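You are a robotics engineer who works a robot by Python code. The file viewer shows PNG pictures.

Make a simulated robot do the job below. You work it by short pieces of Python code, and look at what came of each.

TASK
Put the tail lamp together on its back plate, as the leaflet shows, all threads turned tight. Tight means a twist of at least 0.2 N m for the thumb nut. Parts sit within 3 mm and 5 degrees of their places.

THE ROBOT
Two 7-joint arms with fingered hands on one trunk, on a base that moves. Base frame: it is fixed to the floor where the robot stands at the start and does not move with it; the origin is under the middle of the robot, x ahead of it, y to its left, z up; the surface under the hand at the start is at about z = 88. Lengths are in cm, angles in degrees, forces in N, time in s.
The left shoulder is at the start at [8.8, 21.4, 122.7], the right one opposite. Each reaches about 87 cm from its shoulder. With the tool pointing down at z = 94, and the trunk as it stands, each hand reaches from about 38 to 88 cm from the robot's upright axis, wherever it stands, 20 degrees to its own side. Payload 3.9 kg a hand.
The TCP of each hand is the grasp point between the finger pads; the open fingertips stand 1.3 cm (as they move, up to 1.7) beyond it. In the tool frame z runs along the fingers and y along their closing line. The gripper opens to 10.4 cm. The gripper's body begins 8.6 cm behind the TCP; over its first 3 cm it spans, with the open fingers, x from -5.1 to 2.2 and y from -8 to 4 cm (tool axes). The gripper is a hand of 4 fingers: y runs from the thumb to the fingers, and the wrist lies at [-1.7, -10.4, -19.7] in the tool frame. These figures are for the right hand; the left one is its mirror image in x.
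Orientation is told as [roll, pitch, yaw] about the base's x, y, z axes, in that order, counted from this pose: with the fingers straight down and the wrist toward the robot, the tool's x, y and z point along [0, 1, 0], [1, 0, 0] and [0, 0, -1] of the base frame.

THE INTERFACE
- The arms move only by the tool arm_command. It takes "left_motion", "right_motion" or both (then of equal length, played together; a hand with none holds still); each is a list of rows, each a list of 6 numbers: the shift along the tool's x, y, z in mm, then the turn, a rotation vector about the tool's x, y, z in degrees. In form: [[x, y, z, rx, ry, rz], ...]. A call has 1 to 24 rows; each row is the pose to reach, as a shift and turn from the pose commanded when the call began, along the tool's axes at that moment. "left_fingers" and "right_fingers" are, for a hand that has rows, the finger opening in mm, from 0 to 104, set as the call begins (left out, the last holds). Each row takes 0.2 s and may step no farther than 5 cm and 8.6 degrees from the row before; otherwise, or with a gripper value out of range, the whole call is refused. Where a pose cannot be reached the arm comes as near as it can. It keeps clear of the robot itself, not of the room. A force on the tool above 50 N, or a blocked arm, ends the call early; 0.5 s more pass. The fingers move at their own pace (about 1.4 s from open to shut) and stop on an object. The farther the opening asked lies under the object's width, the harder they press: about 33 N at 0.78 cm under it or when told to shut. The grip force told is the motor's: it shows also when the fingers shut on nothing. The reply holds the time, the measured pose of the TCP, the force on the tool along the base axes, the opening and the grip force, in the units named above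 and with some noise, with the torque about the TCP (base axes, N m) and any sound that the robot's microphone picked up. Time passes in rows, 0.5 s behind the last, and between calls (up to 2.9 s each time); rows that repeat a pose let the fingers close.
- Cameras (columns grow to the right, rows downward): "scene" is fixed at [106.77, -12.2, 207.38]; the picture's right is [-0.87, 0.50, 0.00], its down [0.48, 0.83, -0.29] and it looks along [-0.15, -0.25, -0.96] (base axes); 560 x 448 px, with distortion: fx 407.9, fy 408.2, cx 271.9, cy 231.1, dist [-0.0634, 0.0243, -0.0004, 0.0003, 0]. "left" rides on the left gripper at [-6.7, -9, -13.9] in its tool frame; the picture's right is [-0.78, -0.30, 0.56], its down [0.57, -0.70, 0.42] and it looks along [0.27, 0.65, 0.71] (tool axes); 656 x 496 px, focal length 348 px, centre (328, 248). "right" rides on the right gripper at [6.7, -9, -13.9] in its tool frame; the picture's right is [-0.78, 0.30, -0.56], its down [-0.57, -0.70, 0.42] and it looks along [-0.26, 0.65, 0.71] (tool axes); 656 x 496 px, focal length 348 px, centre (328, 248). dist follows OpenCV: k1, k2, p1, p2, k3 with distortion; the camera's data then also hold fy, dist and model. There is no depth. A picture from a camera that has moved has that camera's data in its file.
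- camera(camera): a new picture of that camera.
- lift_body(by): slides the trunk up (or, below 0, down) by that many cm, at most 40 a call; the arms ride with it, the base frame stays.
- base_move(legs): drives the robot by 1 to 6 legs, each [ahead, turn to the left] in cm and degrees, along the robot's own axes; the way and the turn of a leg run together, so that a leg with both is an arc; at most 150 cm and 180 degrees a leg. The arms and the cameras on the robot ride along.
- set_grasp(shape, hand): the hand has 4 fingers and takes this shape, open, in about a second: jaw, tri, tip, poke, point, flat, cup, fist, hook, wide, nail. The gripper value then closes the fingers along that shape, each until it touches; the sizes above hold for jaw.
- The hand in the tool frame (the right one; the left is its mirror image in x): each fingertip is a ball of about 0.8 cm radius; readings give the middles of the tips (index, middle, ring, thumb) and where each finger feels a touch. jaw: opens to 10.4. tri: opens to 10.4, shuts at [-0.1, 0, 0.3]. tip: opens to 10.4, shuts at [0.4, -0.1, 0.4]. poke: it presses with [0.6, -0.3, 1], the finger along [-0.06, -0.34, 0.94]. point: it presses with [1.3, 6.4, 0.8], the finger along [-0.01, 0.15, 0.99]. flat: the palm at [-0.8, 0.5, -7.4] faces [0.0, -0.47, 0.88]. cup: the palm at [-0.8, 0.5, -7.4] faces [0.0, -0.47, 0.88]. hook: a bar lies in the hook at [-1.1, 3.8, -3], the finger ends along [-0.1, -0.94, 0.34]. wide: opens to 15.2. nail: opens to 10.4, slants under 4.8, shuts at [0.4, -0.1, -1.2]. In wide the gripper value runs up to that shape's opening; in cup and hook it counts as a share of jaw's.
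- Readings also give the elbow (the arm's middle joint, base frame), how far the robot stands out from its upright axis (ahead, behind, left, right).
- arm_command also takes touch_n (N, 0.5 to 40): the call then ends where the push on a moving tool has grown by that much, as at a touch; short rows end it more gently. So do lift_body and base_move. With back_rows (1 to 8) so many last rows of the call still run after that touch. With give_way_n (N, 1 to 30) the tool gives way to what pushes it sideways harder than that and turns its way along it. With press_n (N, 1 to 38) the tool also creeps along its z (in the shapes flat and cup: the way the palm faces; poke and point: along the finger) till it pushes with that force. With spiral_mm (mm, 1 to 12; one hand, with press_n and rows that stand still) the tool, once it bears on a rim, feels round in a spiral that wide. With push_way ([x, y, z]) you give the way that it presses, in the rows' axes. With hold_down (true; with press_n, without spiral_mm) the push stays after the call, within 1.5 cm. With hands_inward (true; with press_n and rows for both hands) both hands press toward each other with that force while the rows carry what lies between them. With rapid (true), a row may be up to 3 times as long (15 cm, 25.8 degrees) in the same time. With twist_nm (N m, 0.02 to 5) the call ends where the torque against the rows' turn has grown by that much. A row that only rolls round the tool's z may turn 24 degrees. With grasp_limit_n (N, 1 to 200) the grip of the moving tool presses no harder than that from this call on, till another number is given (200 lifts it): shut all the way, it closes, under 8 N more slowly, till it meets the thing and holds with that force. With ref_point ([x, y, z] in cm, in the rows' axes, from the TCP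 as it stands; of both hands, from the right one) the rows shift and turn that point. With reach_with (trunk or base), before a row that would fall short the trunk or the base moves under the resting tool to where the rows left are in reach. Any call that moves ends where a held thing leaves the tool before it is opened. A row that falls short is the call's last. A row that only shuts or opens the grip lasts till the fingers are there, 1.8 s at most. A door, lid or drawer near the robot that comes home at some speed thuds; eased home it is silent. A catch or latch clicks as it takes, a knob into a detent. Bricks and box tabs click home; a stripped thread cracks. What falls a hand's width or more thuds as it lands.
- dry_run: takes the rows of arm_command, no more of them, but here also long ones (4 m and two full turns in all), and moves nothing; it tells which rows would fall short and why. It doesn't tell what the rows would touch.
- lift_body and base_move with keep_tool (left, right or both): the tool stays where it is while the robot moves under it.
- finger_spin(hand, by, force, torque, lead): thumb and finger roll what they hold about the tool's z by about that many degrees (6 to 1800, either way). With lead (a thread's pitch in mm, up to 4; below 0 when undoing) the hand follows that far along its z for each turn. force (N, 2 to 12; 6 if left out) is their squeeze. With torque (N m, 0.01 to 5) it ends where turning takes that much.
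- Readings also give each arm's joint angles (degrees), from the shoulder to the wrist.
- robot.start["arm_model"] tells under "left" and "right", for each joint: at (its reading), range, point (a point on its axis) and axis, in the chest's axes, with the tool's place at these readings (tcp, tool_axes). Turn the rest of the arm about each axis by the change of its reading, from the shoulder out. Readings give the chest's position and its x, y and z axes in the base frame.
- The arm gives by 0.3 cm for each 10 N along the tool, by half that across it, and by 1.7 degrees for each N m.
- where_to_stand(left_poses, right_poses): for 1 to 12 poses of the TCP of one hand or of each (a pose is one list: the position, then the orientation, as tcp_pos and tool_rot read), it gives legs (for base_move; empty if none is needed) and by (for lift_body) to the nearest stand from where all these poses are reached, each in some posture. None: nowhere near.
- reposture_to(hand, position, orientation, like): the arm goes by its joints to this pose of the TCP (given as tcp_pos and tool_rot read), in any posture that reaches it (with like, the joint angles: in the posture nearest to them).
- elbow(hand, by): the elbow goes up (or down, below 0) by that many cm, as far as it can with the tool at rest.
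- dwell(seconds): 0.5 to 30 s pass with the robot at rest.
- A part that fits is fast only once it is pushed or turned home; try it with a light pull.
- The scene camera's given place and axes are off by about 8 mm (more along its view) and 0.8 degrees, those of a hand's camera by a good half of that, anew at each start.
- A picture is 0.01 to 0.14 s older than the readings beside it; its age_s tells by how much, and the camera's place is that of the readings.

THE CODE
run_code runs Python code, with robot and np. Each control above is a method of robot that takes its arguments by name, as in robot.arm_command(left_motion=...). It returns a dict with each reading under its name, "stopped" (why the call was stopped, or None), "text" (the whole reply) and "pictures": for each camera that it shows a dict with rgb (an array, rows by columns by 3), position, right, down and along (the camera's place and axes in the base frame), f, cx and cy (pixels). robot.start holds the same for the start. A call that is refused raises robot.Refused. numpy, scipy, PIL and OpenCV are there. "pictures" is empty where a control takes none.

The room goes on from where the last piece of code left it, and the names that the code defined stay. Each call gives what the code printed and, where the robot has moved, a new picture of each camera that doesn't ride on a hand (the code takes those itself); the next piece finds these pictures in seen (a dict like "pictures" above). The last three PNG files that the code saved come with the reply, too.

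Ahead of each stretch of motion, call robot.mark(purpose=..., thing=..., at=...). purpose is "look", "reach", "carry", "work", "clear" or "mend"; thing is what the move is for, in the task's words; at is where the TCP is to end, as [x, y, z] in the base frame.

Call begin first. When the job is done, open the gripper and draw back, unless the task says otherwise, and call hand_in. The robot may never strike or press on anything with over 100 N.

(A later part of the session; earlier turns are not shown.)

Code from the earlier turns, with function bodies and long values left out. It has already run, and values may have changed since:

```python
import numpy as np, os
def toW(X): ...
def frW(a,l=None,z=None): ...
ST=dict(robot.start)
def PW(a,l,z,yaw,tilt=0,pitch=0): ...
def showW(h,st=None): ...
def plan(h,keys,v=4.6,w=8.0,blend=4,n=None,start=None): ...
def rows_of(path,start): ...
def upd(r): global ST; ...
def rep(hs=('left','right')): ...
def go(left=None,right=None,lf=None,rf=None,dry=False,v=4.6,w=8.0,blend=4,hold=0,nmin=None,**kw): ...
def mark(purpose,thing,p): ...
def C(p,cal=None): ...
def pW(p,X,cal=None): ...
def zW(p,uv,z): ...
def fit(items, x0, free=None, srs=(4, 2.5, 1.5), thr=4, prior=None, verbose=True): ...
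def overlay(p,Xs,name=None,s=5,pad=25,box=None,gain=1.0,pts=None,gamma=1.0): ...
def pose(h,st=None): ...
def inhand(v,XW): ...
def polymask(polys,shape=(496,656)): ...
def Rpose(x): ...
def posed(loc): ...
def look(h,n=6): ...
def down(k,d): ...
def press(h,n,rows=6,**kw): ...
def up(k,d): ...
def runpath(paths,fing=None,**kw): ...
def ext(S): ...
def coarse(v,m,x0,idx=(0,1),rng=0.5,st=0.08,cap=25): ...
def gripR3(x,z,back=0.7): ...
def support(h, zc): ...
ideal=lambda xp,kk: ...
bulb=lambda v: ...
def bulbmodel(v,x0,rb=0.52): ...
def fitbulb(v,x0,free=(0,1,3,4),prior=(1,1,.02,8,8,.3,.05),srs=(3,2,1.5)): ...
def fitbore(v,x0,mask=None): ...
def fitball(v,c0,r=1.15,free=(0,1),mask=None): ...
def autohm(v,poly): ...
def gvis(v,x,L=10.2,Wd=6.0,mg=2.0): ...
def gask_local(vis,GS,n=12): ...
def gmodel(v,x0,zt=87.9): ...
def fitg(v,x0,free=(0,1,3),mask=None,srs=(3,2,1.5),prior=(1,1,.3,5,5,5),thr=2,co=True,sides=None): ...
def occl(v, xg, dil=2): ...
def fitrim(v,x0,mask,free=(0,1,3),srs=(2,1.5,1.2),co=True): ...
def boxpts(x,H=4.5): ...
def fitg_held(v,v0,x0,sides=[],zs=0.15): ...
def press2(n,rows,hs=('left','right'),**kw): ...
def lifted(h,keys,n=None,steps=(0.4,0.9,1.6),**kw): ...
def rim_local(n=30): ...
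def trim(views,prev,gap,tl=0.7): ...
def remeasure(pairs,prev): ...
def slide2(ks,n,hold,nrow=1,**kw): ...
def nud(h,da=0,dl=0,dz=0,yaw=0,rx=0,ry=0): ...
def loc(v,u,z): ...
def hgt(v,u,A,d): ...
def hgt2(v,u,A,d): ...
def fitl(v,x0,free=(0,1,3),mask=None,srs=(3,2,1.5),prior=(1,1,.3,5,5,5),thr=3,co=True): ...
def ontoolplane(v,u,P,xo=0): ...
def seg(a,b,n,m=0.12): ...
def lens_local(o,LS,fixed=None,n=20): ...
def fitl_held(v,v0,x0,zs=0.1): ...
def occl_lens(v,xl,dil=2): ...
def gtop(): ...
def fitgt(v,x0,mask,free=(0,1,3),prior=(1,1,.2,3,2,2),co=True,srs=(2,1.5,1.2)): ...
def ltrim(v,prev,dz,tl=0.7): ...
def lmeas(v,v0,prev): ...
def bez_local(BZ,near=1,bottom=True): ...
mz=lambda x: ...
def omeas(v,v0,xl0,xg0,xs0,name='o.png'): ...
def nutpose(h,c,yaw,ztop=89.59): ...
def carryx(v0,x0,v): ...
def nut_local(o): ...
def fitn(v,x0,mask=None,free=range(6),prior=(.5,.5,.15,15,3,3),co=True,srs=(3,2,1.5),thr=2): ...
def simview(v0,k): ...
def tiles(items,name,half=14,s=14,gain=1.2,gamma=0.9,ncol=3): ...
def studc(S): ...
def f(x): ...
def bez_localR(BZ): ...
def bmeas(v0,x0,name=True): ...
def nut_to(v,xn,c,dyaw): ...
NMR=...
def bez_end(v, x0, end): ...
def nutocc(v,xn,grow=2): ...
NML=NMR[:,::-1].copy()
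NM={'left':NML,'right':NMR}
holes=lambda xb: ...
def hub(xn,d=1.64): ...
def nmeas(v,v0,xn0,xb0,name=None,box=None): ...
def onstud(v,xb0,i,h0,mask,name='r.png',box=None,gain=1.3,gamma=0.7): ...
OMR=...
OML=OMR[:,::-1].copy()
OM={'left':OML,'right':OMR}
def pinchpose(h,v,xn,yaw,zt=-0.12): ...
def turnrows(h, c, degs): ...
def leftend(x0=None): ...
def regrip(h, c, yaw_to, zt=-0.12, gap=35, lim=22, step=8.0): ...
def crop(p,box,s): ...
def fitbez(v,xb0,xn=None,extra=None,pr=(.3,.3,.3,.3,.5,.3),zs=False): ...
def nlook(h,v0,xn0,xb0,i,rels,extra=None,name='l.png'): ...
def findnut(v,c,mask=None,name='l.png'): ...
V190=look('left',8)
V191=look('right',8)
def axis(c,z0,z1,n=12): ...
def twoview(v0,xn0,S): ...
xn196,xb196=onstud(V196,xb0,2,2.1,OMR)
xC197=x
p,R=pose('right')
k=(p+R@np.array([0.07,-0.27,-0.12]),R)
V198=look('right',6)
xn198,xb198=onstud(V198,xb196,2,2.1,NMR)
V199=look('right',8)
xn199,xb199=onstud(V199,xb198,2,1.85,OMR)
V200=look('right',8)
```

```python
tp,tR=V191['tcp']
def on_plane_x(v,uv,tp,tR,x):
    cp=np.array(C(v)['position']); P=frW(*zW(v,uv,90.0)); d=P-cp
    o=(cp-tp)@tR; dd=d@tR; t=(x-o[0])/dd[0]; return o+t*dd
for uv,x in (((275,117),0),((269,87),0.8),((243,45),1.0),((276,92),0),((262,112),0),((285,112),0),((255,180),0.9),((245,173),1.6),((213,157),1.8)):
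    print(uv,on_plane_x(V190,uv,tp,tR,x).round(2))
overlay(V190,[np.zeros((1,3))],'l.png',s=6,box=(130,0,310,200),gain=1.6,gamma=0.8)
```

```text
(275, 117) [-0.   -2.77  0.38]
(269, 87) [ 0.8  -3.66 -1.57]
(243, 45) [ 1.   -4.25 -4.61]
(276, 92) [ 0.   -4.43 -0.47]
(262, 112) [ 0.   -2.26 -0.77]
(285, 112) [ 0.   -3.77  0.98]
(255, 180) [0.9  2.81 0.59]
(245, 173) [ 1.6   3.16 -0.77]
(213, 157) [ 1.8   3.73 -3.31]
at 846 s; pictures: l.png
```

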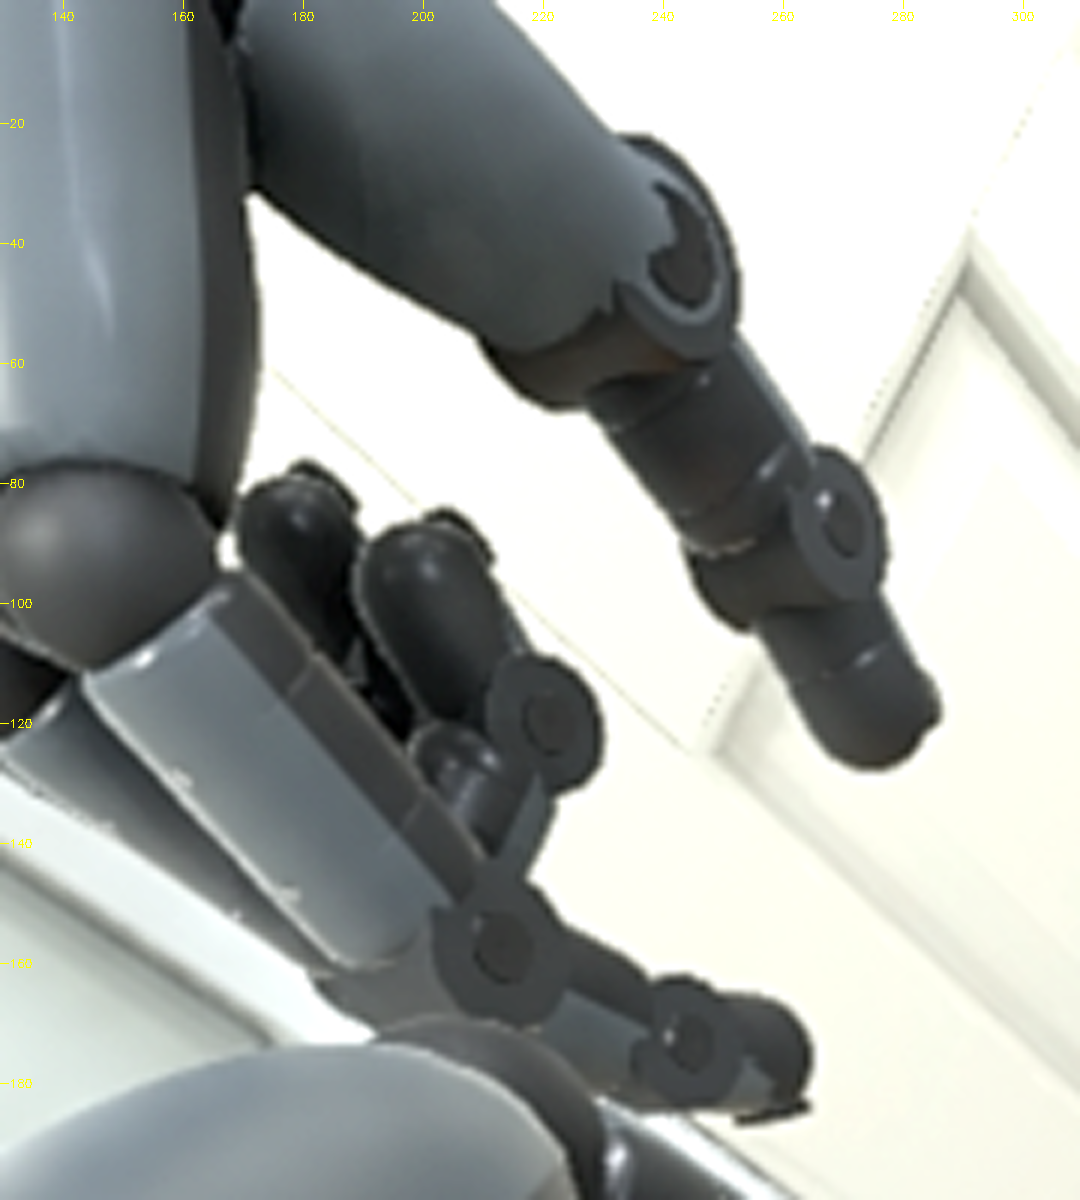

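```python
V201=look('left',6); xn201,m=fitn(V201,xC197,mask=NML); print(inhand(V201,xn201[:3]))
kL=nut_to(V201,np.r_[xn201[:4],0,0],[3.25,19.05,99.55],40-showW('left')[1][2])
pl=lifted('left',[PW(7.5,33,100.5,-22),up(kL,0.6),kL],steps=(0.5,1.2,2.2),blend=4,v=3.5,w=7.5)
cS2=np.array([-1.9,-18.15,97.25]); kR=pinchpose('right',None,cS2,125,zt=-0.1)
pr=plan('right',[kR],n=8); pr+=[pr[-1]]*(len(pl)-len(pr))
print(len(pl),robot.dry_run(left_motion=rows_of(pl,pose('left')),right_motion=rows_of(pr,pose('right')))['text'])
mark('carry','thumb nut',kL)
runpath({'left':pl,'right':pr},{'right':37}); rep()
V202=look('left',8)
xn202,m=fitn(V202,carryx(V201,xn201,V202),mask=NML); print(inhand(V202,xn202[:3]))
xb202,me=fitbez(V202,np.array([0.65,0.35,95.5,-90.2,0.2,0.3]),xn202,extra=nutocc(V202,np.array([-1.95,19.0,97.2,0,0,0]),5))
overlay(V202,[m(xn202)[0],studc([[3.25,19.05,96.8]])[1],axis(xn202,95.5,xn202[2]),me(xb202)[0]],'l.png',s=5,box=(256,200,526,450),gain=1.0,gamma=0.9)
```

```text
fit [8.323, 36.076, 89.573, 29.759, 1.335, 0.099] n [54] med px 0.14
[[-0.04 -0.06 -0.09]]
16 every row is in reach
left fingertips at the last pose, as now bent (base frame): [[88.3, -34.5, 99.0], [89.0, -31.9, 104.6], [90.5, -30.7, 105.4], [87.1, -30.8, 99.1]]
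right fingertips at the last pose, as now bent (base frame): [[56.2, -18.2, 96.6], [52.9, -22.1, 101.6], [53.4, -23.9, 102.4], [48.9, -22.6, 96.7]]
t 849.5 stopped None
left W [ 3.2  19.08 99.42] rpy [ 0.12 -0.23 39.9 ] F [0.8, -0.1, 0.1] T [0.01, -0.01, 0.01] gap 1.92 grip 2.8
   q [56.7, 36.3, -76.2, 120.0, 33.2, -113.6, 126.9] elbow [-11.93  48.09 118.22] tips [[-0.77, 1.54, 0.48], [1.09, -0.23, -5.67], [3.04, -0.42, -6.33], [0.01, -2.08, 0.31]]
right W [ -1.72 -17.77  96.91] rpy [ -0.13  -0.06 124.68] F [0.7, -0.5, 0.0] T [0.01, 0.03, 0.02] gap 3.86 grip 0.0
   q [22.3, 73.7, -27.5, 103.5, 111.9, -93.0, -97.6] elbow [-28.03 -34.11 122.17] tips [[0.89, 2.44, 0.45], [-1.12, -0.4, -4.56], [-3.04, -0.76, -5.44], [-0.01, -2.71, 0.2]]
left_touch: [[-0.45, 1.16, 0.51], -, -, [0.24, -1.46, 0.3]]
left joints allow a turn about the tool's z of: [300.0, -40.0]
right joints allow a turn about the tool's z of: [80.0, -100.0]
stops so far: 1
fit [3.203, 19.131, 99.365, 102.017, 0.509, 1.526] n [57] med px 0.26
[[0.04 0.04 0.06]]
fit [0.558, 0.03, 95.413, -90.184, 0.025, 0.3] n [45] med px 0.10
holes [[-1.98, 18.66, 95.43], [3.22, 18.64, 95.41], [-2.1, -18.58, 95.42], [3.1, -18.6, 95.39]]
at 849 s; pictures: scene, l.png
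```

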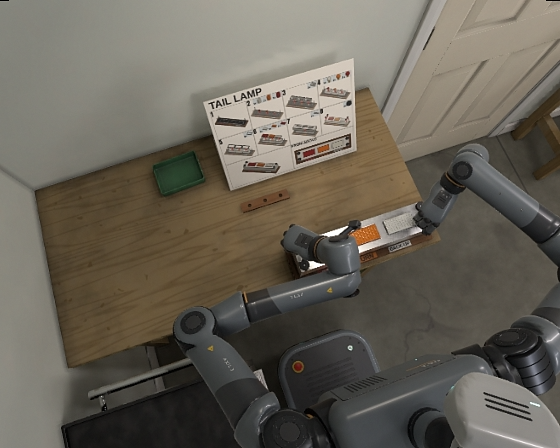

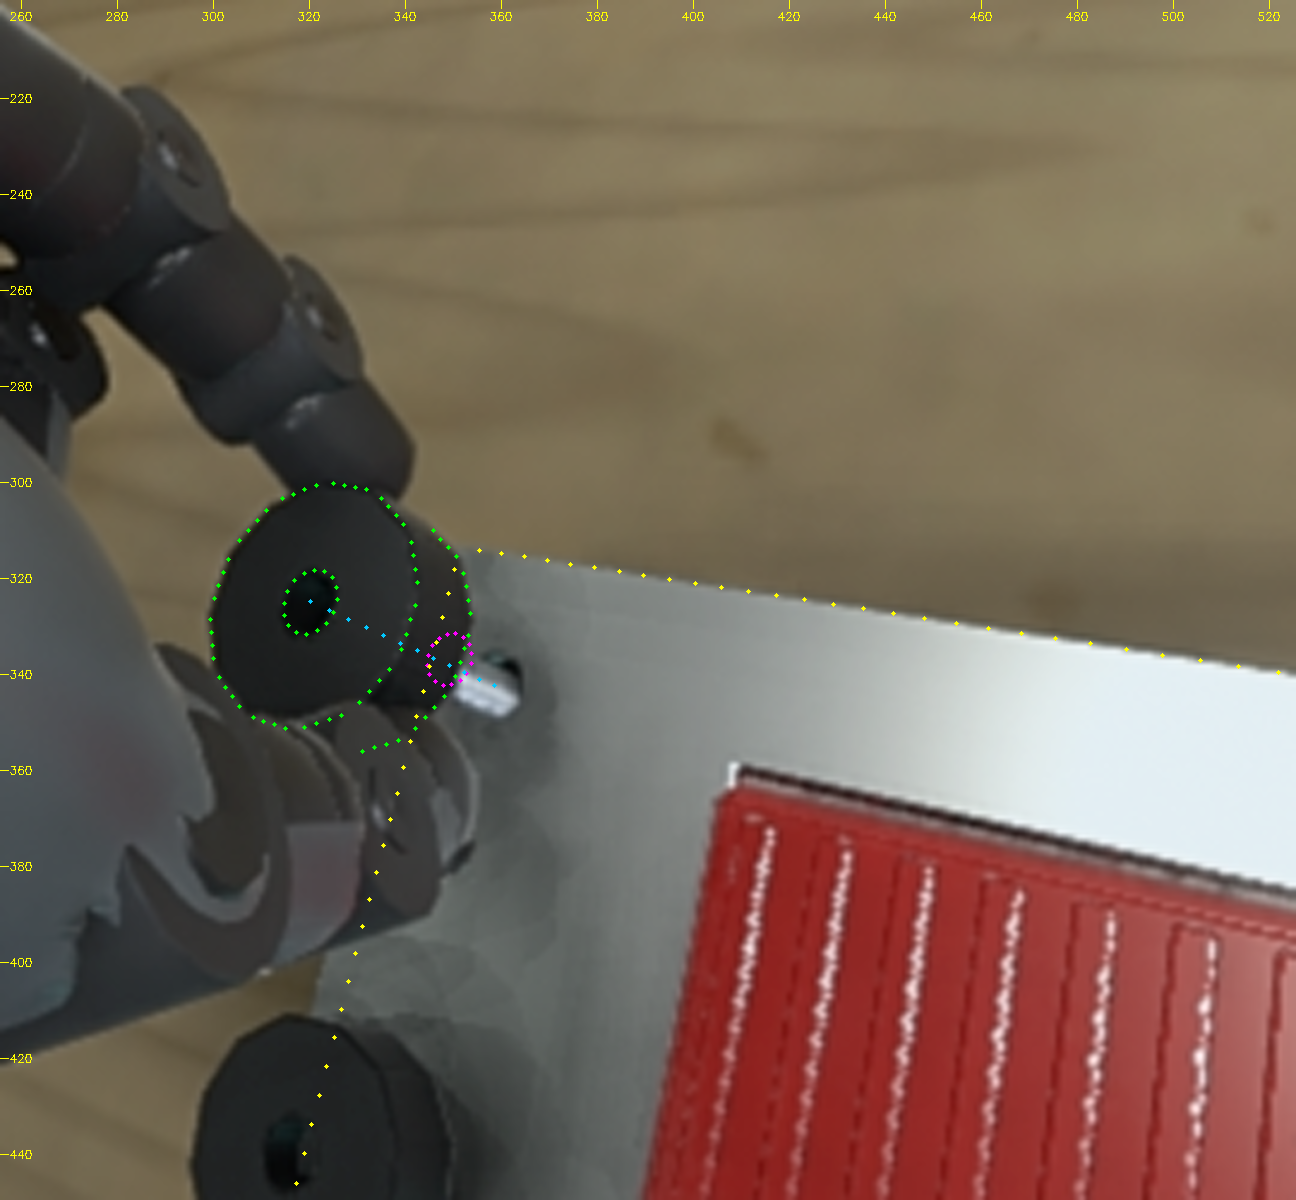

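```python
x0n,m0=fitn(V202,[-1.95,19.0,97.2,-8,0,0],mask=polymask([[(0,330),(345,330),(345,400),(300,408),(0,496)]]),free=(0,1,2,3),prior=(.5,.5,.15,15,3,3))
print('S0 nut',x0n)
for z in (95.4,95.5,95.6): print(zW(V202,(358.7,342),z).round(2))
S1g=np.array([x0n[0]+5.2,x0n[1]-0.02,96.8])
overlay(V202,[m(xn202)[0],studc([S1g])[1],axis(S1g,95.5,96.8),axis(xn202,95.5,xn202[2])],'l.png',s=13,box=(292,290,378,365),gain=1.5,gamma=0.8)
overlay(V202,[m0(x0n)[0]],'o.png',s=9,box=(280,395,370,485),gain=1.8,gamma=0.8)
```

```text
fit [-2.07, 19.186, 97.176, -7.835, 0.0, 0.0] n [84] med px 0.26
S0 nut [-2.07 19.19 97.18 -7.84  0.    0.  ]
[ 3.24 19.18 95.4 ]
[ 3.23 19.12 95.5 ]
[ 3.22 19.06 95.6 ]
at 849 s; pictures: l.png, o.png
```

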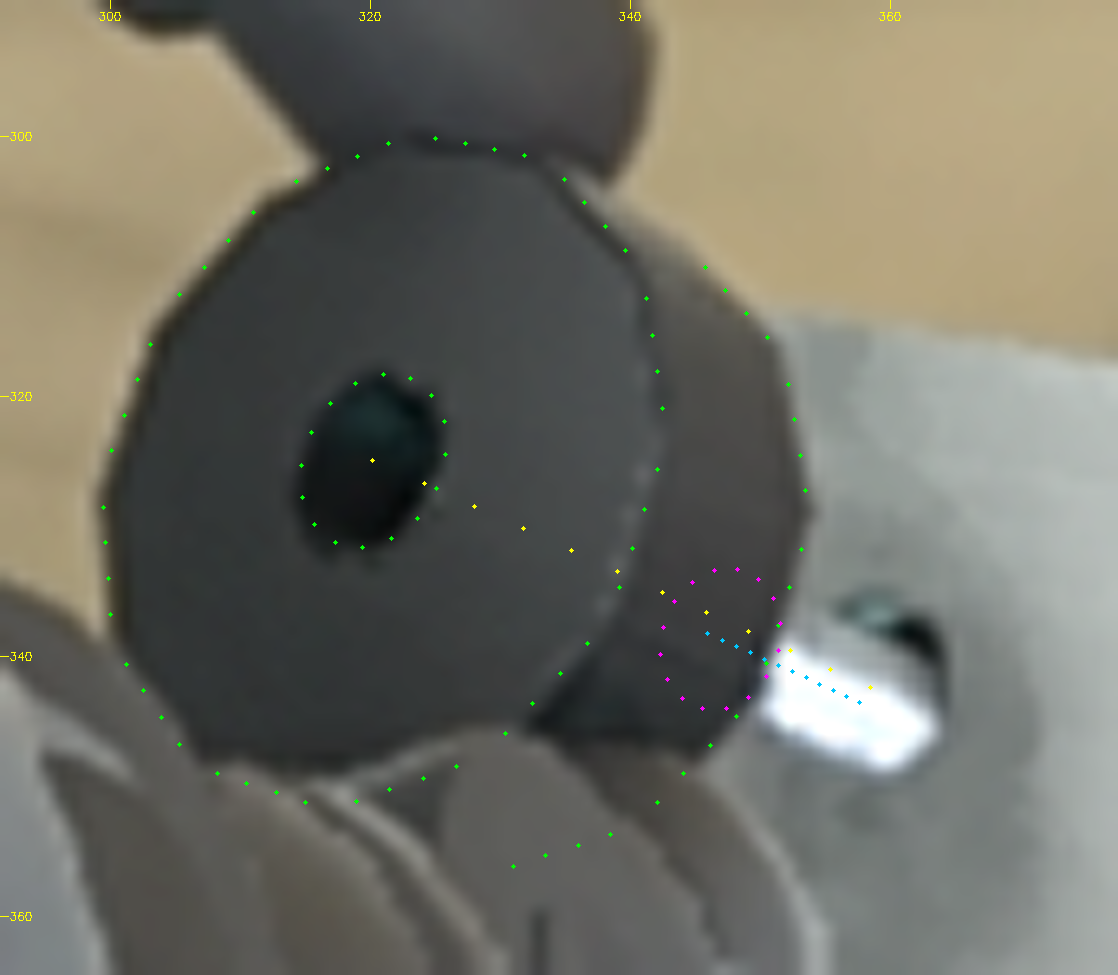

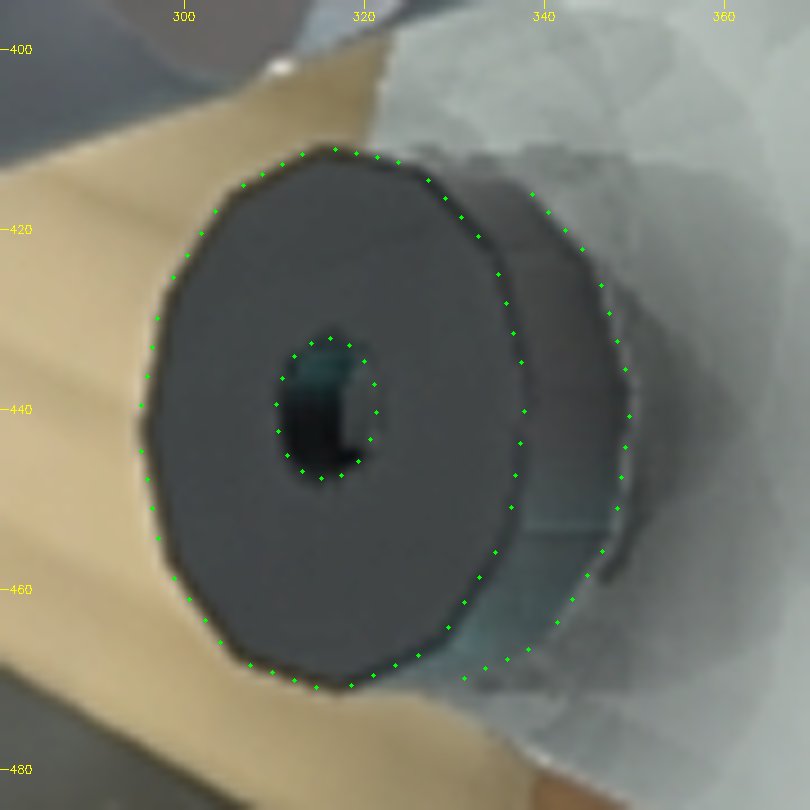

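```python
k=nud('left',-0.03,0.03,-0.65)
mark('carry','thumb nut',k)
go(left=[k],nmin=2); rep('left')
def s1look(v0,xn0):
    v=look('left',8); xn,m=fitn(v,carryx(v0,xn0,v),mask=NML,co=False,prior=(.3,.3,.1,15,2,2)); print('in hand',inhand(v,xn[:3]))
    x0,m0=fitn(v,x0n,mask=polymask([[(0,330),(345,330),(345,400),(300,408),(0,496)]]),free=(0,1,2,3),prior=(.5,.5,.1,5,3,3))
    S=np.array([x0[0]+5.2,x0[1]-0.02,x0[2]-0.38]); print('== stud-hub',(S-hub(xn,1.6)).round(2),'top over stud %.2f'%(xn[2]-S[2]))
    overlay(v,[m(xn)[0],studc([S])[1],axis(S,95.5,96.8),m0(x0)[0]],'l.png',s=6,box=(270,280,390,480),gain=1.5,gamma=0.8)
    return v,xn,S
V203,xn203,S1=s1look(V202,xn202)
```

```text
t 850.4 stopped None
left W [ 3.37 19.01 98.75] rpy [-0.03 -0.17 39.77] F [-0.1, -0.5, 0.0] T [-0.01, -0.06, 0.01] gap 2.03 grip 3.1
   q [59.5, 37.6, -79.4, 120.2, 35.5, -111.2, 129.5] elbow [-11.59  48.04 119.28] tips [[-0.77, 1.54, 0.48], [1.06, -0.39, -5.21], [2.96, -0.65, -6.08], [-0.03, -2.18, 0.26]]
left_touch: [[-0.49, 1.13, 0.33], -, -, [0.1, -1.43, 0.3]]
left joints allow a turn about the tool's z of: [110.0, -40.0]
stops so far: 1
fit [3.361, 19.018, 98.718, 103.247, 0.147, 1.527] n [56] med px 0.20
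in hand [[ 0.01 -0.01  0.03]]
fit [-1.897, 19.091, 97.102, -7.831, 0.0, 0.0] n [84] med px 0.27
== stud-hub [-0.02  0.05 -0.4 ] top over stud 2.00
at 850 s; pictures: scene, l.png
```

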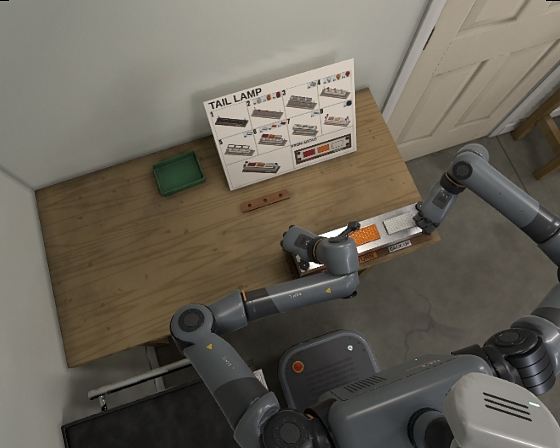

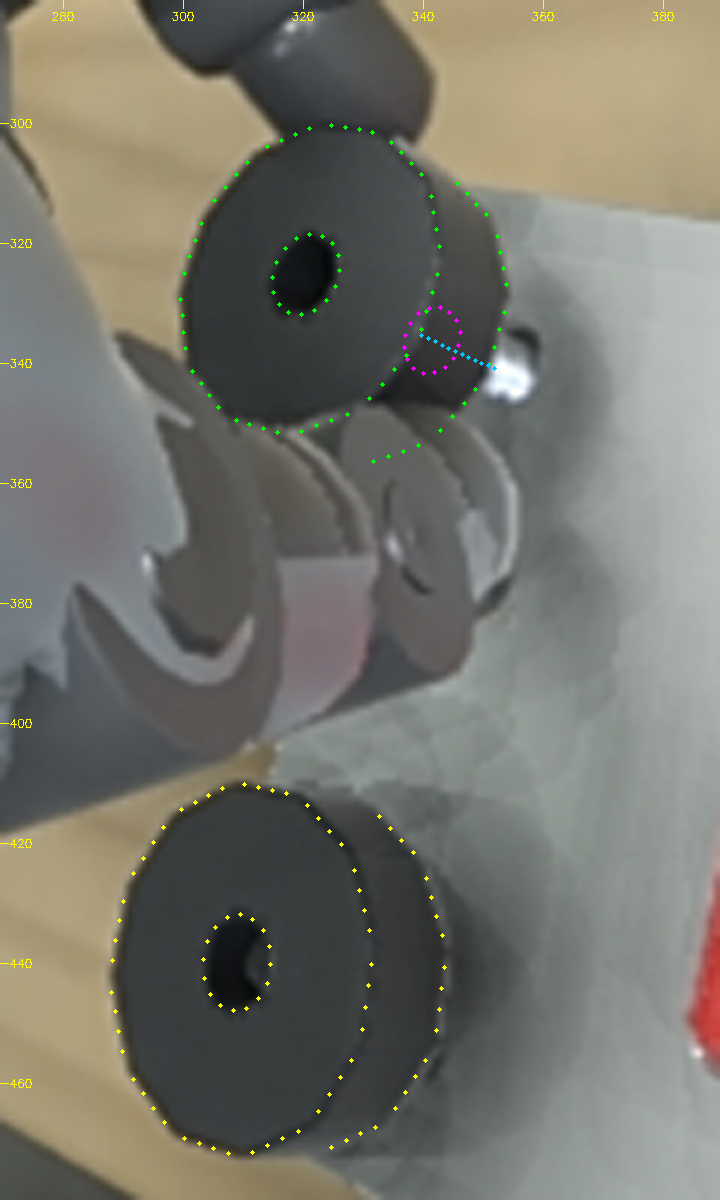

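```python
k=nud('left',-0.02,0.05,-0.25)
mark('carry','thumb nut',down(k,0.95))
slide2({'left':k},2.5,12); rep('left')
V204,xn204,S1=s1look(V203,xn203)
```

```text
t 853.3 stopped None
left W [ 3.23 19.13 97.37] rpy [-0.05 -0.13 39.83] F [0.6, -1.9, 3.5] T [0.0, 0.05, 0.02] gap 1.82 grip 3.9
   q [58.4, 37.2, -80.8, 118.9, 33.7, -109.7, 129.8] elbow [-11.25  48.05 118.41] tips [[-0.77, 1.54, 0.48], [1.08, -0.34, -5.14], [2.96, -0.65, -6.08], [0.01, -2.05, 0.3]]
left_mean force: [0.22, -0.16, 0.3]
left_touch: [[-0.45, 1.06, 0.51], -, -, [0.21, -1.38, 0.31]]
right_mean force: [-0.04, 0.03, 0.14]
left joints allow a turn about the tool's z of: [110.0, -40.0]
stops so far: 1
fit [3.233, 19.338, 97.23, 101.041, 1.306, -0.836] n [55] med px 0.29
in hand [[0.16 0.13 0.14]]
fit [-2.053, 19.19, 97.16, -8.347, 0.0, 0.0] n [77] med px 0.18
== stud-hub [-0.11 -0.2   1.15] top over stud 0.45
at 853 s; pictures: scene, l.png
```

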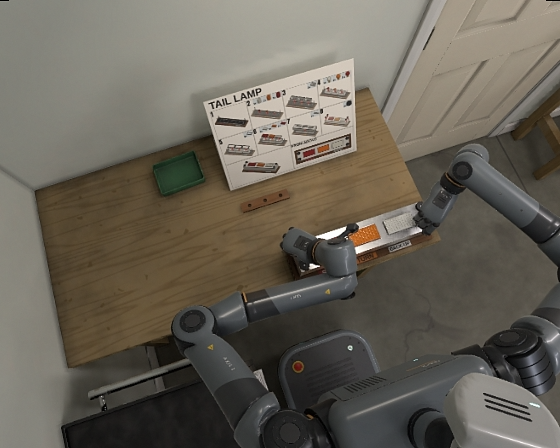

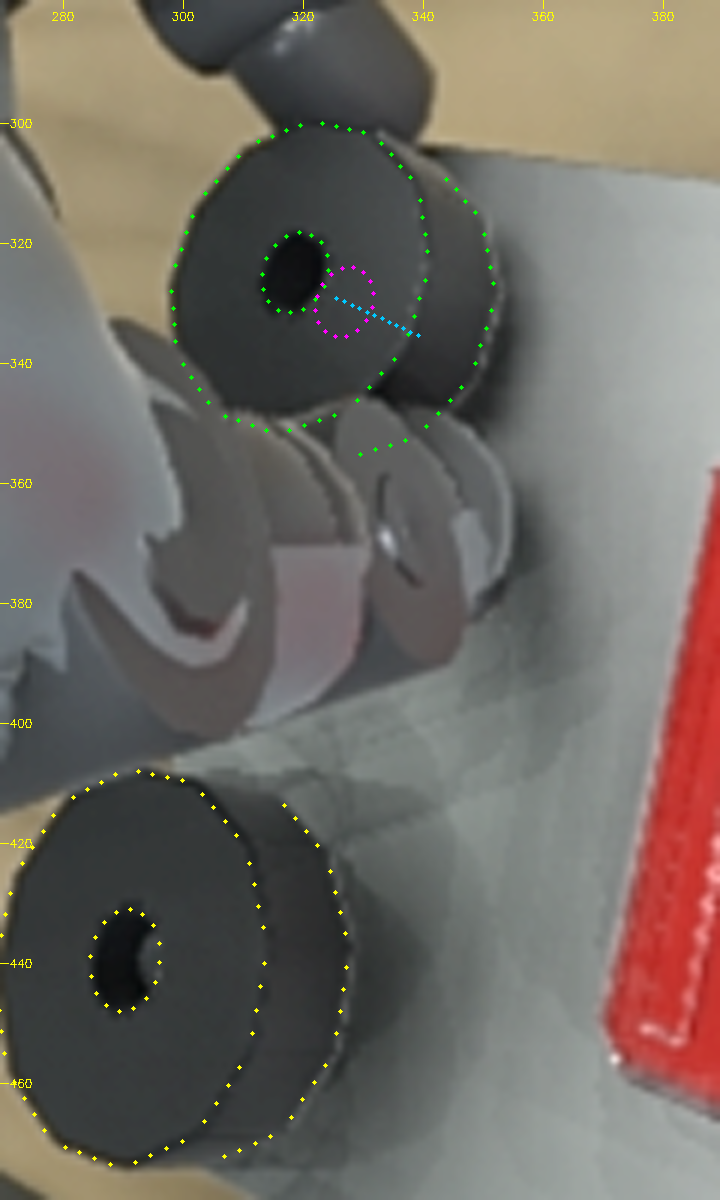

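```python
mark('work','thumb nut',down(pose('left'),0.2))
r=upd(robot.finger_spin(hand='left',by=720,lead=1.25)); rep('left')
V205=look('left',8)
xb0=np.array([0.62,0.42,95.5,-90.2,0.2,0.3])
V205['extra']=nutocc(V205,np.array([-1.98,19.1,97.17,0,0,0]),6)
xn205,xb205=onstud(V205,xb0,1,1.85,OML,name='l.png',gain=2.0)
```

```text
t 913.7 stopped None
left W [ 3.1  18.99 96.97] rpy [  0.02  -0.28 -49.87] F [0.1, -0.4, 0.1] T [0.02, 0.01, 0.02] gap 2.89 grip 0.0
   q [37.2, 56.0, -60.1, 126.6, 42.0, -55.0, 28.0] elbow [-20.73  58.11 116.88] tips [[-0.88, 2.06, 0.41], [1.16, -0.28, -4.68], [3.04, -0.73, -5.42], [0.02, -2.31, 0.22]]
left_mean force: [0.02, 0.24, 0.04]
right_mean force: [0.02, -0.03, -0.06]
stops so far: 1
fingers rolled: 510.0
strokes: 9
fit [0.776, 0.363, 95.469, -90.215, 0.183, 0.46] n [315] med px 0.11
fit [3.383, 18.993, 97.256, -8.057, 0.0, 0.0] n [42] med px 0.15
fit [3.317, 18.982, 97.327, 3.775, 0.0, 0.0] n [44] med px 0.40
fit [3.353, 19.0, 97.303, 22.7, 0.0, 0.0] n [41] med px 0.17
nut [ 3.38 18.99 97.26 -8.06  0.    0.  ] hole [ 3.45 18.97 95.51] top over bezel: by size 1.75, by axis 1.67 side [0.   0.01] in hand [[ 0.22  0.18 -0.29]]
at 914 s; pictures: scene, l.png
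```

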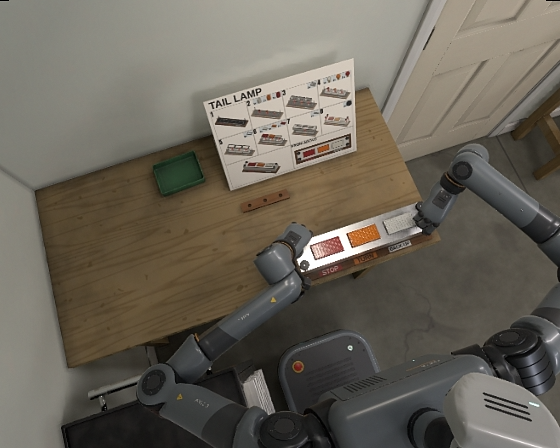

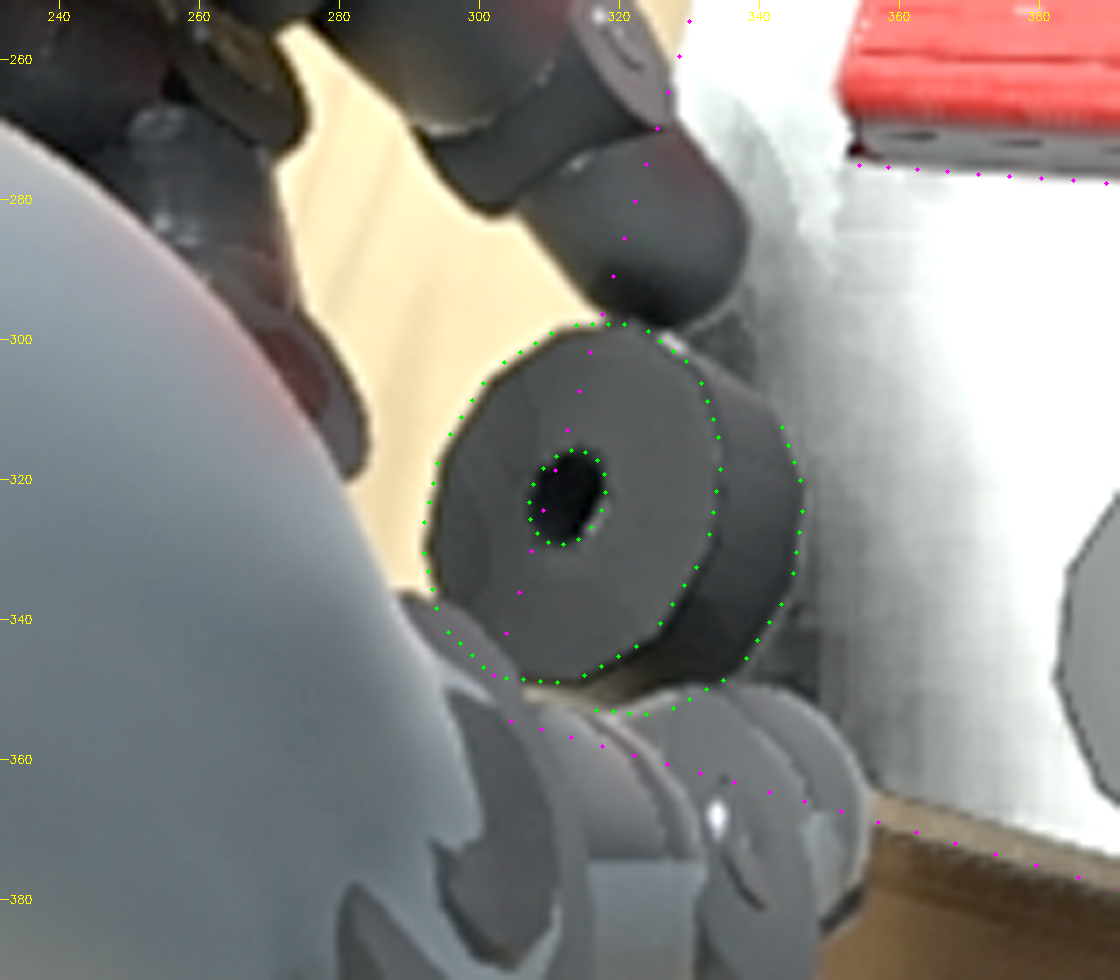

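```python
def swing(spec,gap=34,step=8.3,zt=-0.1):
    # open the fingers and swing each hand round its nut to the starting yaw; spec: hand -> (top centre, yaw)
    paths={}
    N=max(max(2,int(np.ceil(abs(y-showW(h)[1][2])/step))) for h,(c,y) in spec.items())
    for h,(c,y) in spec.items():
        y0=showW(h)[1][2]; paths[h]=[pose(h)]+[pinchpose(h,None,np.array(c),y0+(y-y0)*t,zt) for t in np.arange(1,N+1)/N]
    return runpath(paths,{h:gap for h in spec})
def turn(spec,lim,twist,step=8.3,wait=3,dry=False):
    # shut, then turn clockwise by deg round the nut's axis; spec: hand -> (top centre, deg)
    N=max(int(np.ceil(d/step)) for c,d in spec.values()); a={}
    for h,(c,d) in spec.items():
        ps=[pose(h)]*wait+[down(k,0.03*t*d/110) for k,t in zip(turnrows(h,np.array(c),d*np.arange(1,N+1)/N),np.arange(1,N+1)/N)]
        a[h+'_motion']=rows_of(ps,pose(h))
    if dry: print(robot.dry_run(**a)['text'].split('\n')[0]); return
    for h in spec: a[h+'_fingers']=0
    return upd(robot.arm_command(**a,grasp_limit_n=lim,twist_nm=twist))
def brief(hs):
    for h in hs:
        p,e=showW(h); print(' ',h,'W',p.round(2),'yaw %.1f'%e[2],'F',ST[h+'_wrist_force'],'Tz',ST[h+'_ft_torque'][2],'gap',ST[h+'_finger_gap'],'grip',ST[h+'_gripper_force'],'elbow z %.0f'%ST[h+'_elbow'][2],'q4 q6',ST[h+'_joint angles'][3],ST[h+'_joint angles'][5],'touch',ST.get(h+'_touch') if h+'_touch' in ST['text'] else None)
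    ex=[l for l in ST['text'].split('\n') if any(w in l for w in ('heard','stopped','leant','short','struck'))]
    print('  t',ST['clock'],ST['stopped'],ex)
def nutfit(h,c,closed,name=None):
    v=look(h,5); mask=NM[h] if closed else OM[h]; best=None
    for y in (0,10,20):
        keep=v.get('mask'); v['mask']=mask; x0=np.array([*c,y,0,0]); m=posed(nut_local(Rpose(x0).T@(toW(C(v)['position'])-x0[:3])))
        x0=coarse(v,m,x0,rng=0.4,st=0.08); x=fit([(v,m)],x0,free=(0,1,2,3),srs=(3,2,1.5),thr=2,prior=(.5,.5,.03,30,2,2),verbose=False); ms=fit.last[2]
        res=(((pW(v,m(x)[0])-ms[0][0])*ms[0][1]).sum(1))[ms[0][2]]; sc=np.mean(np.minimum(np.abs(res),1))
        if best is None or sc<best[0]: best=(sc,x,m)
    sc,x,m=best; print('  %s nut'%h,x[:3].round(2),'ang %.1f'%(x[3]%30),'in hand',inhand(v,x[:3])[0].round(2),'res %.2f'%sc)
    if name:
        u=pW(v,np.array([x[:3]]))[0].astype(int); overlay(v,[m(x)[0]],name,s=9,box=(u[0]-45,u[1]-45,u[0]+45,u[1]+45),gain=2.0,gamma=0.7)
    return x,v
c1=np.array([3.3,19.03,97.3])
mark('work','thumb nut',pinchpose('left',None,c1,40))
swing({'left':(c1,40)}); brief(['left'])
x,v=nutfit('left',c1,False,'o.png')
turn({'left':(c1,116)},10,0.15,dry=True)
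```

```text
left W [ 3.1  19.5  97.26] yaw 40.0 F [0.6, -0.7, -0.5] Tz -0.01 gap 3.31 grip 0.0 elbow z 114 q4 q6 117.6 -114.4 touch None
  t 917.0 None []
  left nut [ 3.2  19.08 97.43] ang 22.7 in hand [-0.38 -0.2  -0.17] res 0.34
every row is in reach
at 917 s; pictures: scene, o.png
```

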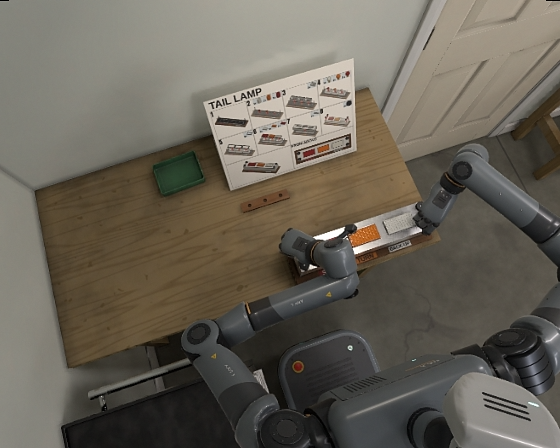

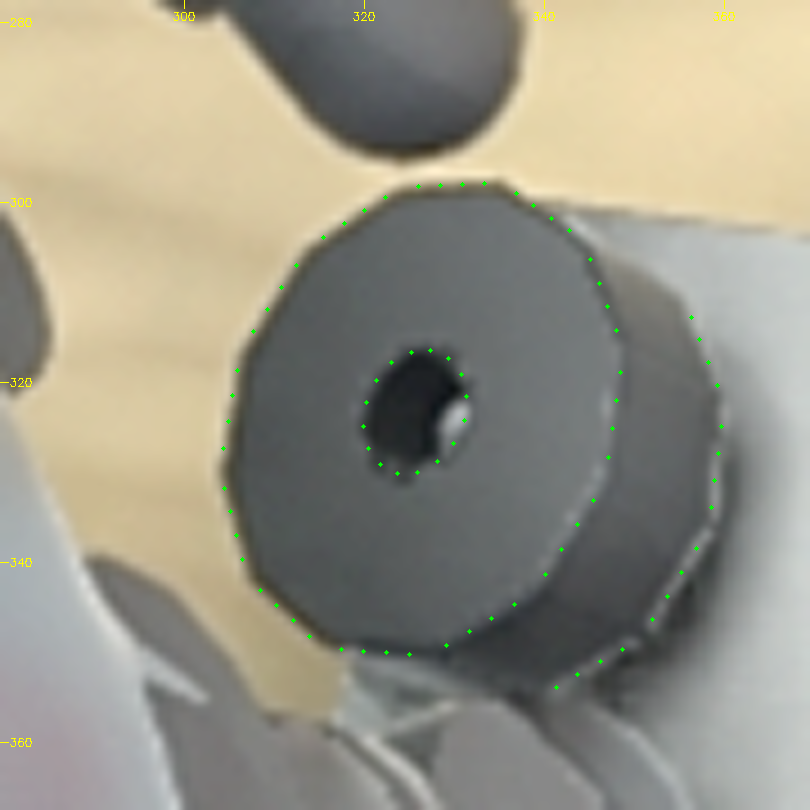

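```python
c1=np.array([3.26,19.05,97.33])
for i in range(3):
    if i: 
        swing({'left':(c1,40)}); x,v=nutfit('left',c1,False)
    r=turn({'left':(c1,116)},10,0.15); brief(['left']); x,v=nutfit('left',c1,True,'o.png')
    c1[2]-=0.04
    if r['stopped'] or ST['left_elbow'][2]<109: break
```

```text
left W [ 3.77 18.93 97.21] yaw -76.1 F [0.9, 2.0, -0.1] Tz 0.03 gap 1.89 grip 9.5 elbow z 129 q4 q6 120.4 -32.9 touch [[-0.79, 1.01, 0.38], None, None, [0.13, -1.55, 0.28]]
  t 921.5 None []
  left nut [ 3.38 18.98 97.28] ang 20.5 in hand [-0.36 -0.13 -0.07] res 0.30
  left nut [ 3.26 19.05 97.51] ang 21.7 in hand [-0.46 -0.13 -0.13] res 0.34
  left W [ 3.59 19.07 97.22] yaw -75.8 F [0.9, 1.3, -0.3] Tz 0.05 gap 2.14 grip 9.8 elbow z 130 q4 q6 120.6 -31.3 touch [[-0.6, 1.14, 0.42], None, None, [-0.12, -1.39, 0.24]]
  t 930.3 None []
  left nut [ 3.19 19.04 97.25] ang 1.0 in hand [-0.39 -0.07 -0.03] res 0.27
  left nut [ 3.21 19.19 97.31] ang 5.0 in hand [-0.18 -0.22 -0.09] res 0.37
  left W [ 3.51 18.78 97.12] yaw -76.3 F [1.9, 2.5, 0.1] Tz 0.03 gap 2.18 grip 10.1 elbow z 131 q4 q6 120.7 -27.9 touch [[-0.83, 0.96, 0.38], None, None, [0.07, -1.64, 0.17]]
  t 939.0 None []
  left nut [ 3.25 18.96 97.24] ang 3.2 in hand [-0.21 -0.23 -0.12] res 0.30
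at 939 s; pictures: scene, o.png
```

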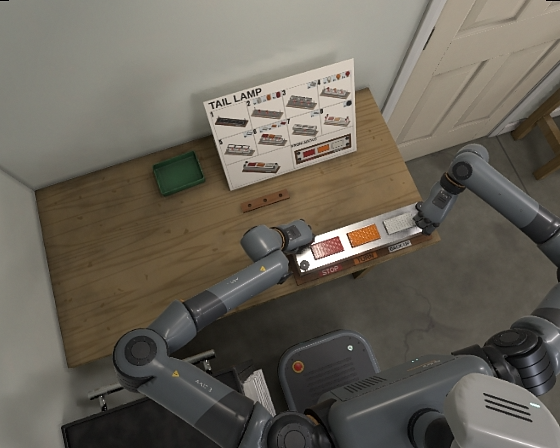

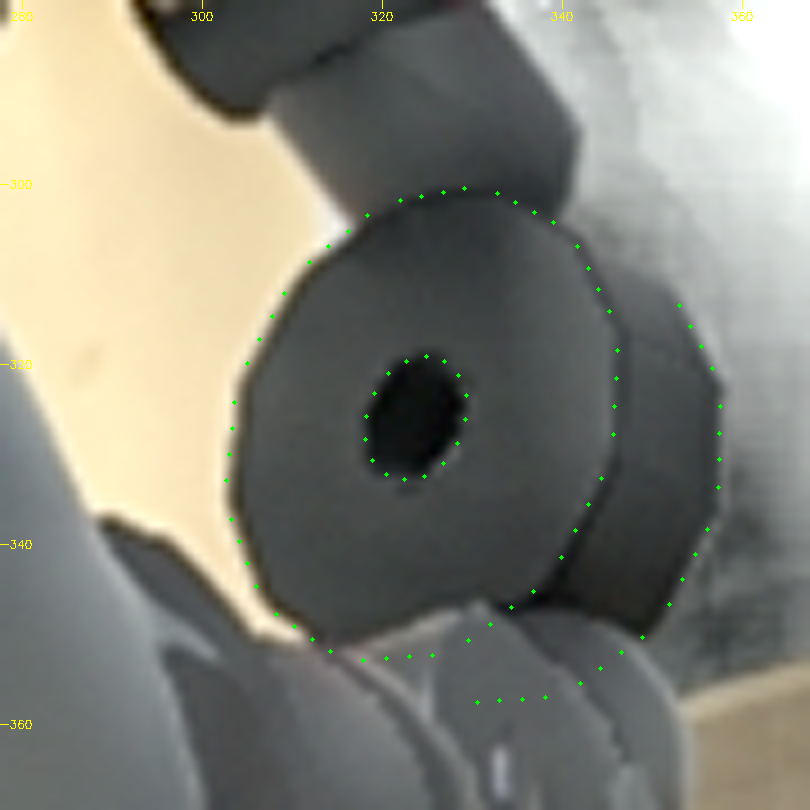

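```python
x,v=nutfit('right',np.array([-1.9,-18.15,97.22]),False,'r.png')
c2=np.array([-1.93,-18.17,97.25])
mark('work','thumb nut',pinchpose('left',None,c1,40))
swing({'left':(c1,40),'right':(c2,145)}); brief(['left','right'])
x,v=nutfit('left',c1,False,'o.png'); x,v=nutfit('right',c2,False,'r.png')
turn({'left':(c1,116),'right':(c2,105)},12,0.15,dry=True)
```

```text
right nut [ -2.   -18.17  97.23] ang 21.3 in hand [ 0.46 -0.21 -0.29] res 0.46
  left W [ 3.16 19.48 97.02] yaw 40.3 F [0.7, -0.2, 0.4] Tz -0.01 gap 3.54 grip 0.1 elbow z 116 q4 q6 118.2 -112.1 touch None
  right W [ -1.65 -17.88  97.23] yaw 145.1 F [0.0, 1.1, 0.5] Tz 0.0 gap 3.42 grip 0.1 elbow z 121 q4 q6 101.9 -104.3 touch None
  t 943.4 None []
  left nut [ 3.2  19.09 97.3 ] ang 4.3 in hand [-0.32 -0.22 -0.28] res 0.36
  right nut [ -1.92 -18.21  97.25] ang 17.8 in hand [ 0.42  0.03 -0.03] res 0.38
every row is in reach
at 943 s; pictures: scene, o.png, r.png
```

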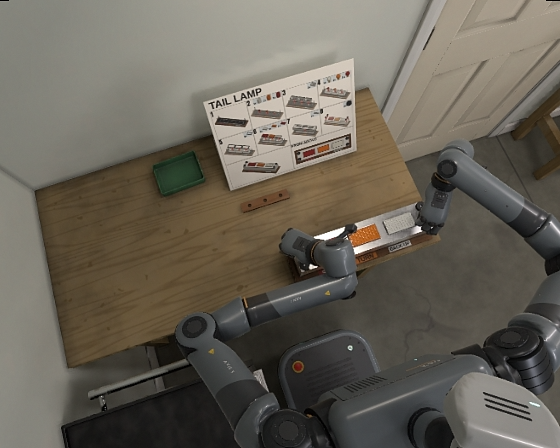

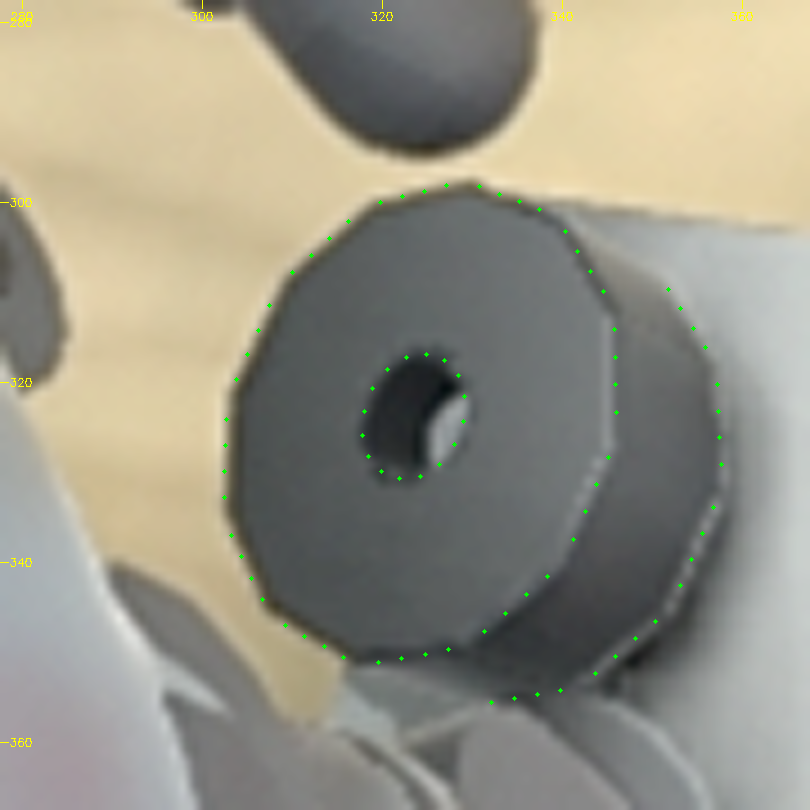

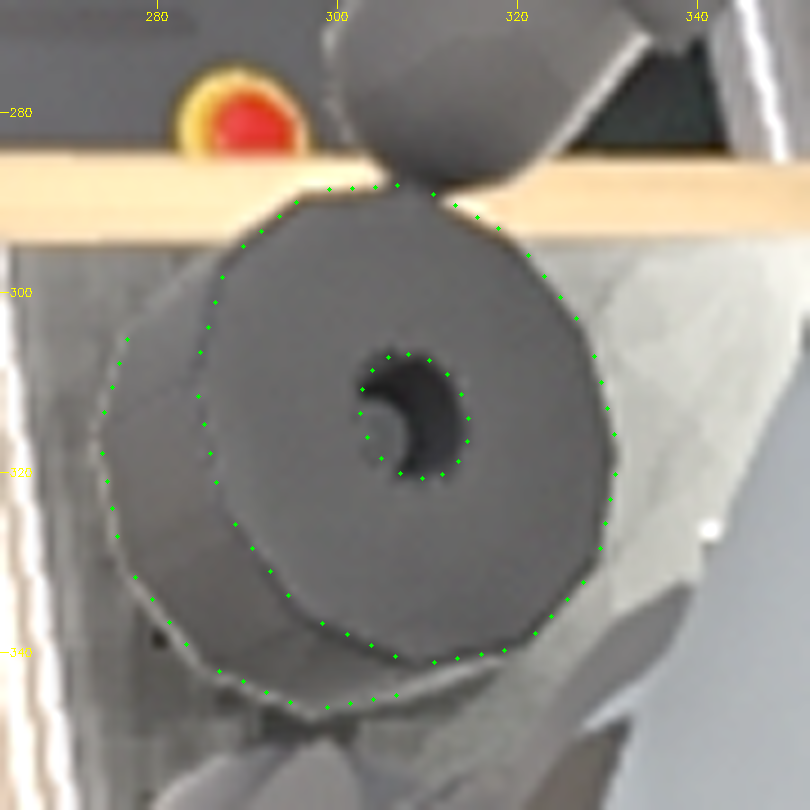

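```python
for i in range(3):
    if i:
        swing({'left':(c1,40),'right':(c2,145)}); x,v=nutfit('left',c1,False,'o.png'); x,v=nutfit('right',c2,False,'r.png')
    r=turn({'left':(c1,116),'right':(c2,100)},16,0.15); brief(['left','right']); x,v=nutfit('left',c1,True); x,v=nutfit('right',c2,True)
    c1[2]-=0.035; c2[2]-=0.035
    if r['stopped'] or ST['left_elbow'][2]<109 or max(ST['left_ft_torque'][2],ST['right_ft_torque'][2])>0.12: break
```

```text
left W [ 3.67 18.91 97.21] yaw -76.2 F [-0.1, 2.0, 0.1] Tz 0.0 gap 2.08 grip 15.9 elbow z 133 q4 q6 121.4 -25.2 touch [[-0.56, 1.12, 0.46], None, None, [-0.05, -1.55, 0.21]]
  right W [ -1.63 -18.46  97.2 ] yaw 45.4 F [0.3, -2.8, 0.5] Tz 0.01 gap 1.81 grip 16.4 elbow z 137 q4 q6 127.8 -21.0 touch [[0.65, 1.12, 0.43], None, None, [-0.01, -1.32, 0.19]]
  t 948.3 None []
  left nut [ 3.42 18.93 97.24] ang 11.7 in hand [-0.24 -0.08 -0.03] res 0.24
  right nut [ -2.08 -18.27  97.37] ang 17.7 in hand [ 0.45 -0.18 -0.17] res 0.32
  left nut [ 3.03 19.11 97.19] ang 13.0 in hand [-0.32 -0.18 -0.33] res 0.35
  right nut [ -1.87 -18.14  97.2 ] ang 19.7 in hand [ 0.34 -0.17 -0.23] res 0.39
  left W [ 3.76 19.05 96.91] yaw -75.7 F [1.5, 3.6, 0.4] Tz 0.03 gap 2.07 grip 16.4 elbow z 135 q4 q6 120.0 -21.1 touch [[-0.72, 1.08, 0.42], None, None, [-0.03, -1.31, 0.32]]
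  right W [ -1.76 -18.37  97.14] yaw 44.8 F [-2.8, -1.2, 0.3] Tz 0.02 gap 1.81 grip 16.8 elbow z 136 q4 q6 127.6 -22.4 touch [[0.74, 1.14, 0.43], None, None, [-0.01, -1.4, 0.29]]
  t 957.4 None []
  left nut [ 3.37 18.97 97.11] ang 14.3 in hand [-0.4  -0.01 -0.2 ] res 0.26
  right nut [ -2.08 -18.3   97.32] ang 18.2 in hand [ 0.28 -0.18 -0.18] res 0.38
  left nut [ 3.18 19.22 97.16] ang 12.7 in hand [-0.25 -0.32 -0.07] res 0.30
  right nut [ -1.95 -18.16  97.17] ang 15.5 in hand [ 0.51  0.05 -0.2 ] res 0.35
  left W [ 3.74 18.77 96.99] yaw -75.8 F [1.8, 3.8, 1.0] Tz 0.04 gap 2.13 grip 16.0 elbow z 135 q4 q6 119.7 -19.2 touch [[-0.6, 0.76, 0.31], None, None, [-0.15, -1.57, 0.33]]
  right W [ -1.62 -18.39  96.97] yaw 45.1 F [-1.1, -1.5, 0.5] Tz 0.12 gap 1.94 grip 16.3 elbow z 136 q4 q6 127.5 -22.6 touch [[0.75, 1.1, 0.44], None, None, [0.03, -1.34, 0.21]]
  t 967.6 None []
  left nut [ 3.36 19.01 97.12] ang 2.0 in hand [-0.31 -0.32 -0.13] res 0.31
  right nut [ -2.07 -18.22  97.26] ang 17.5 in hand [ 0.44 -0.19 -0.29] res 0.34
at 968 s; pictures: scene, o.png, r.png
```

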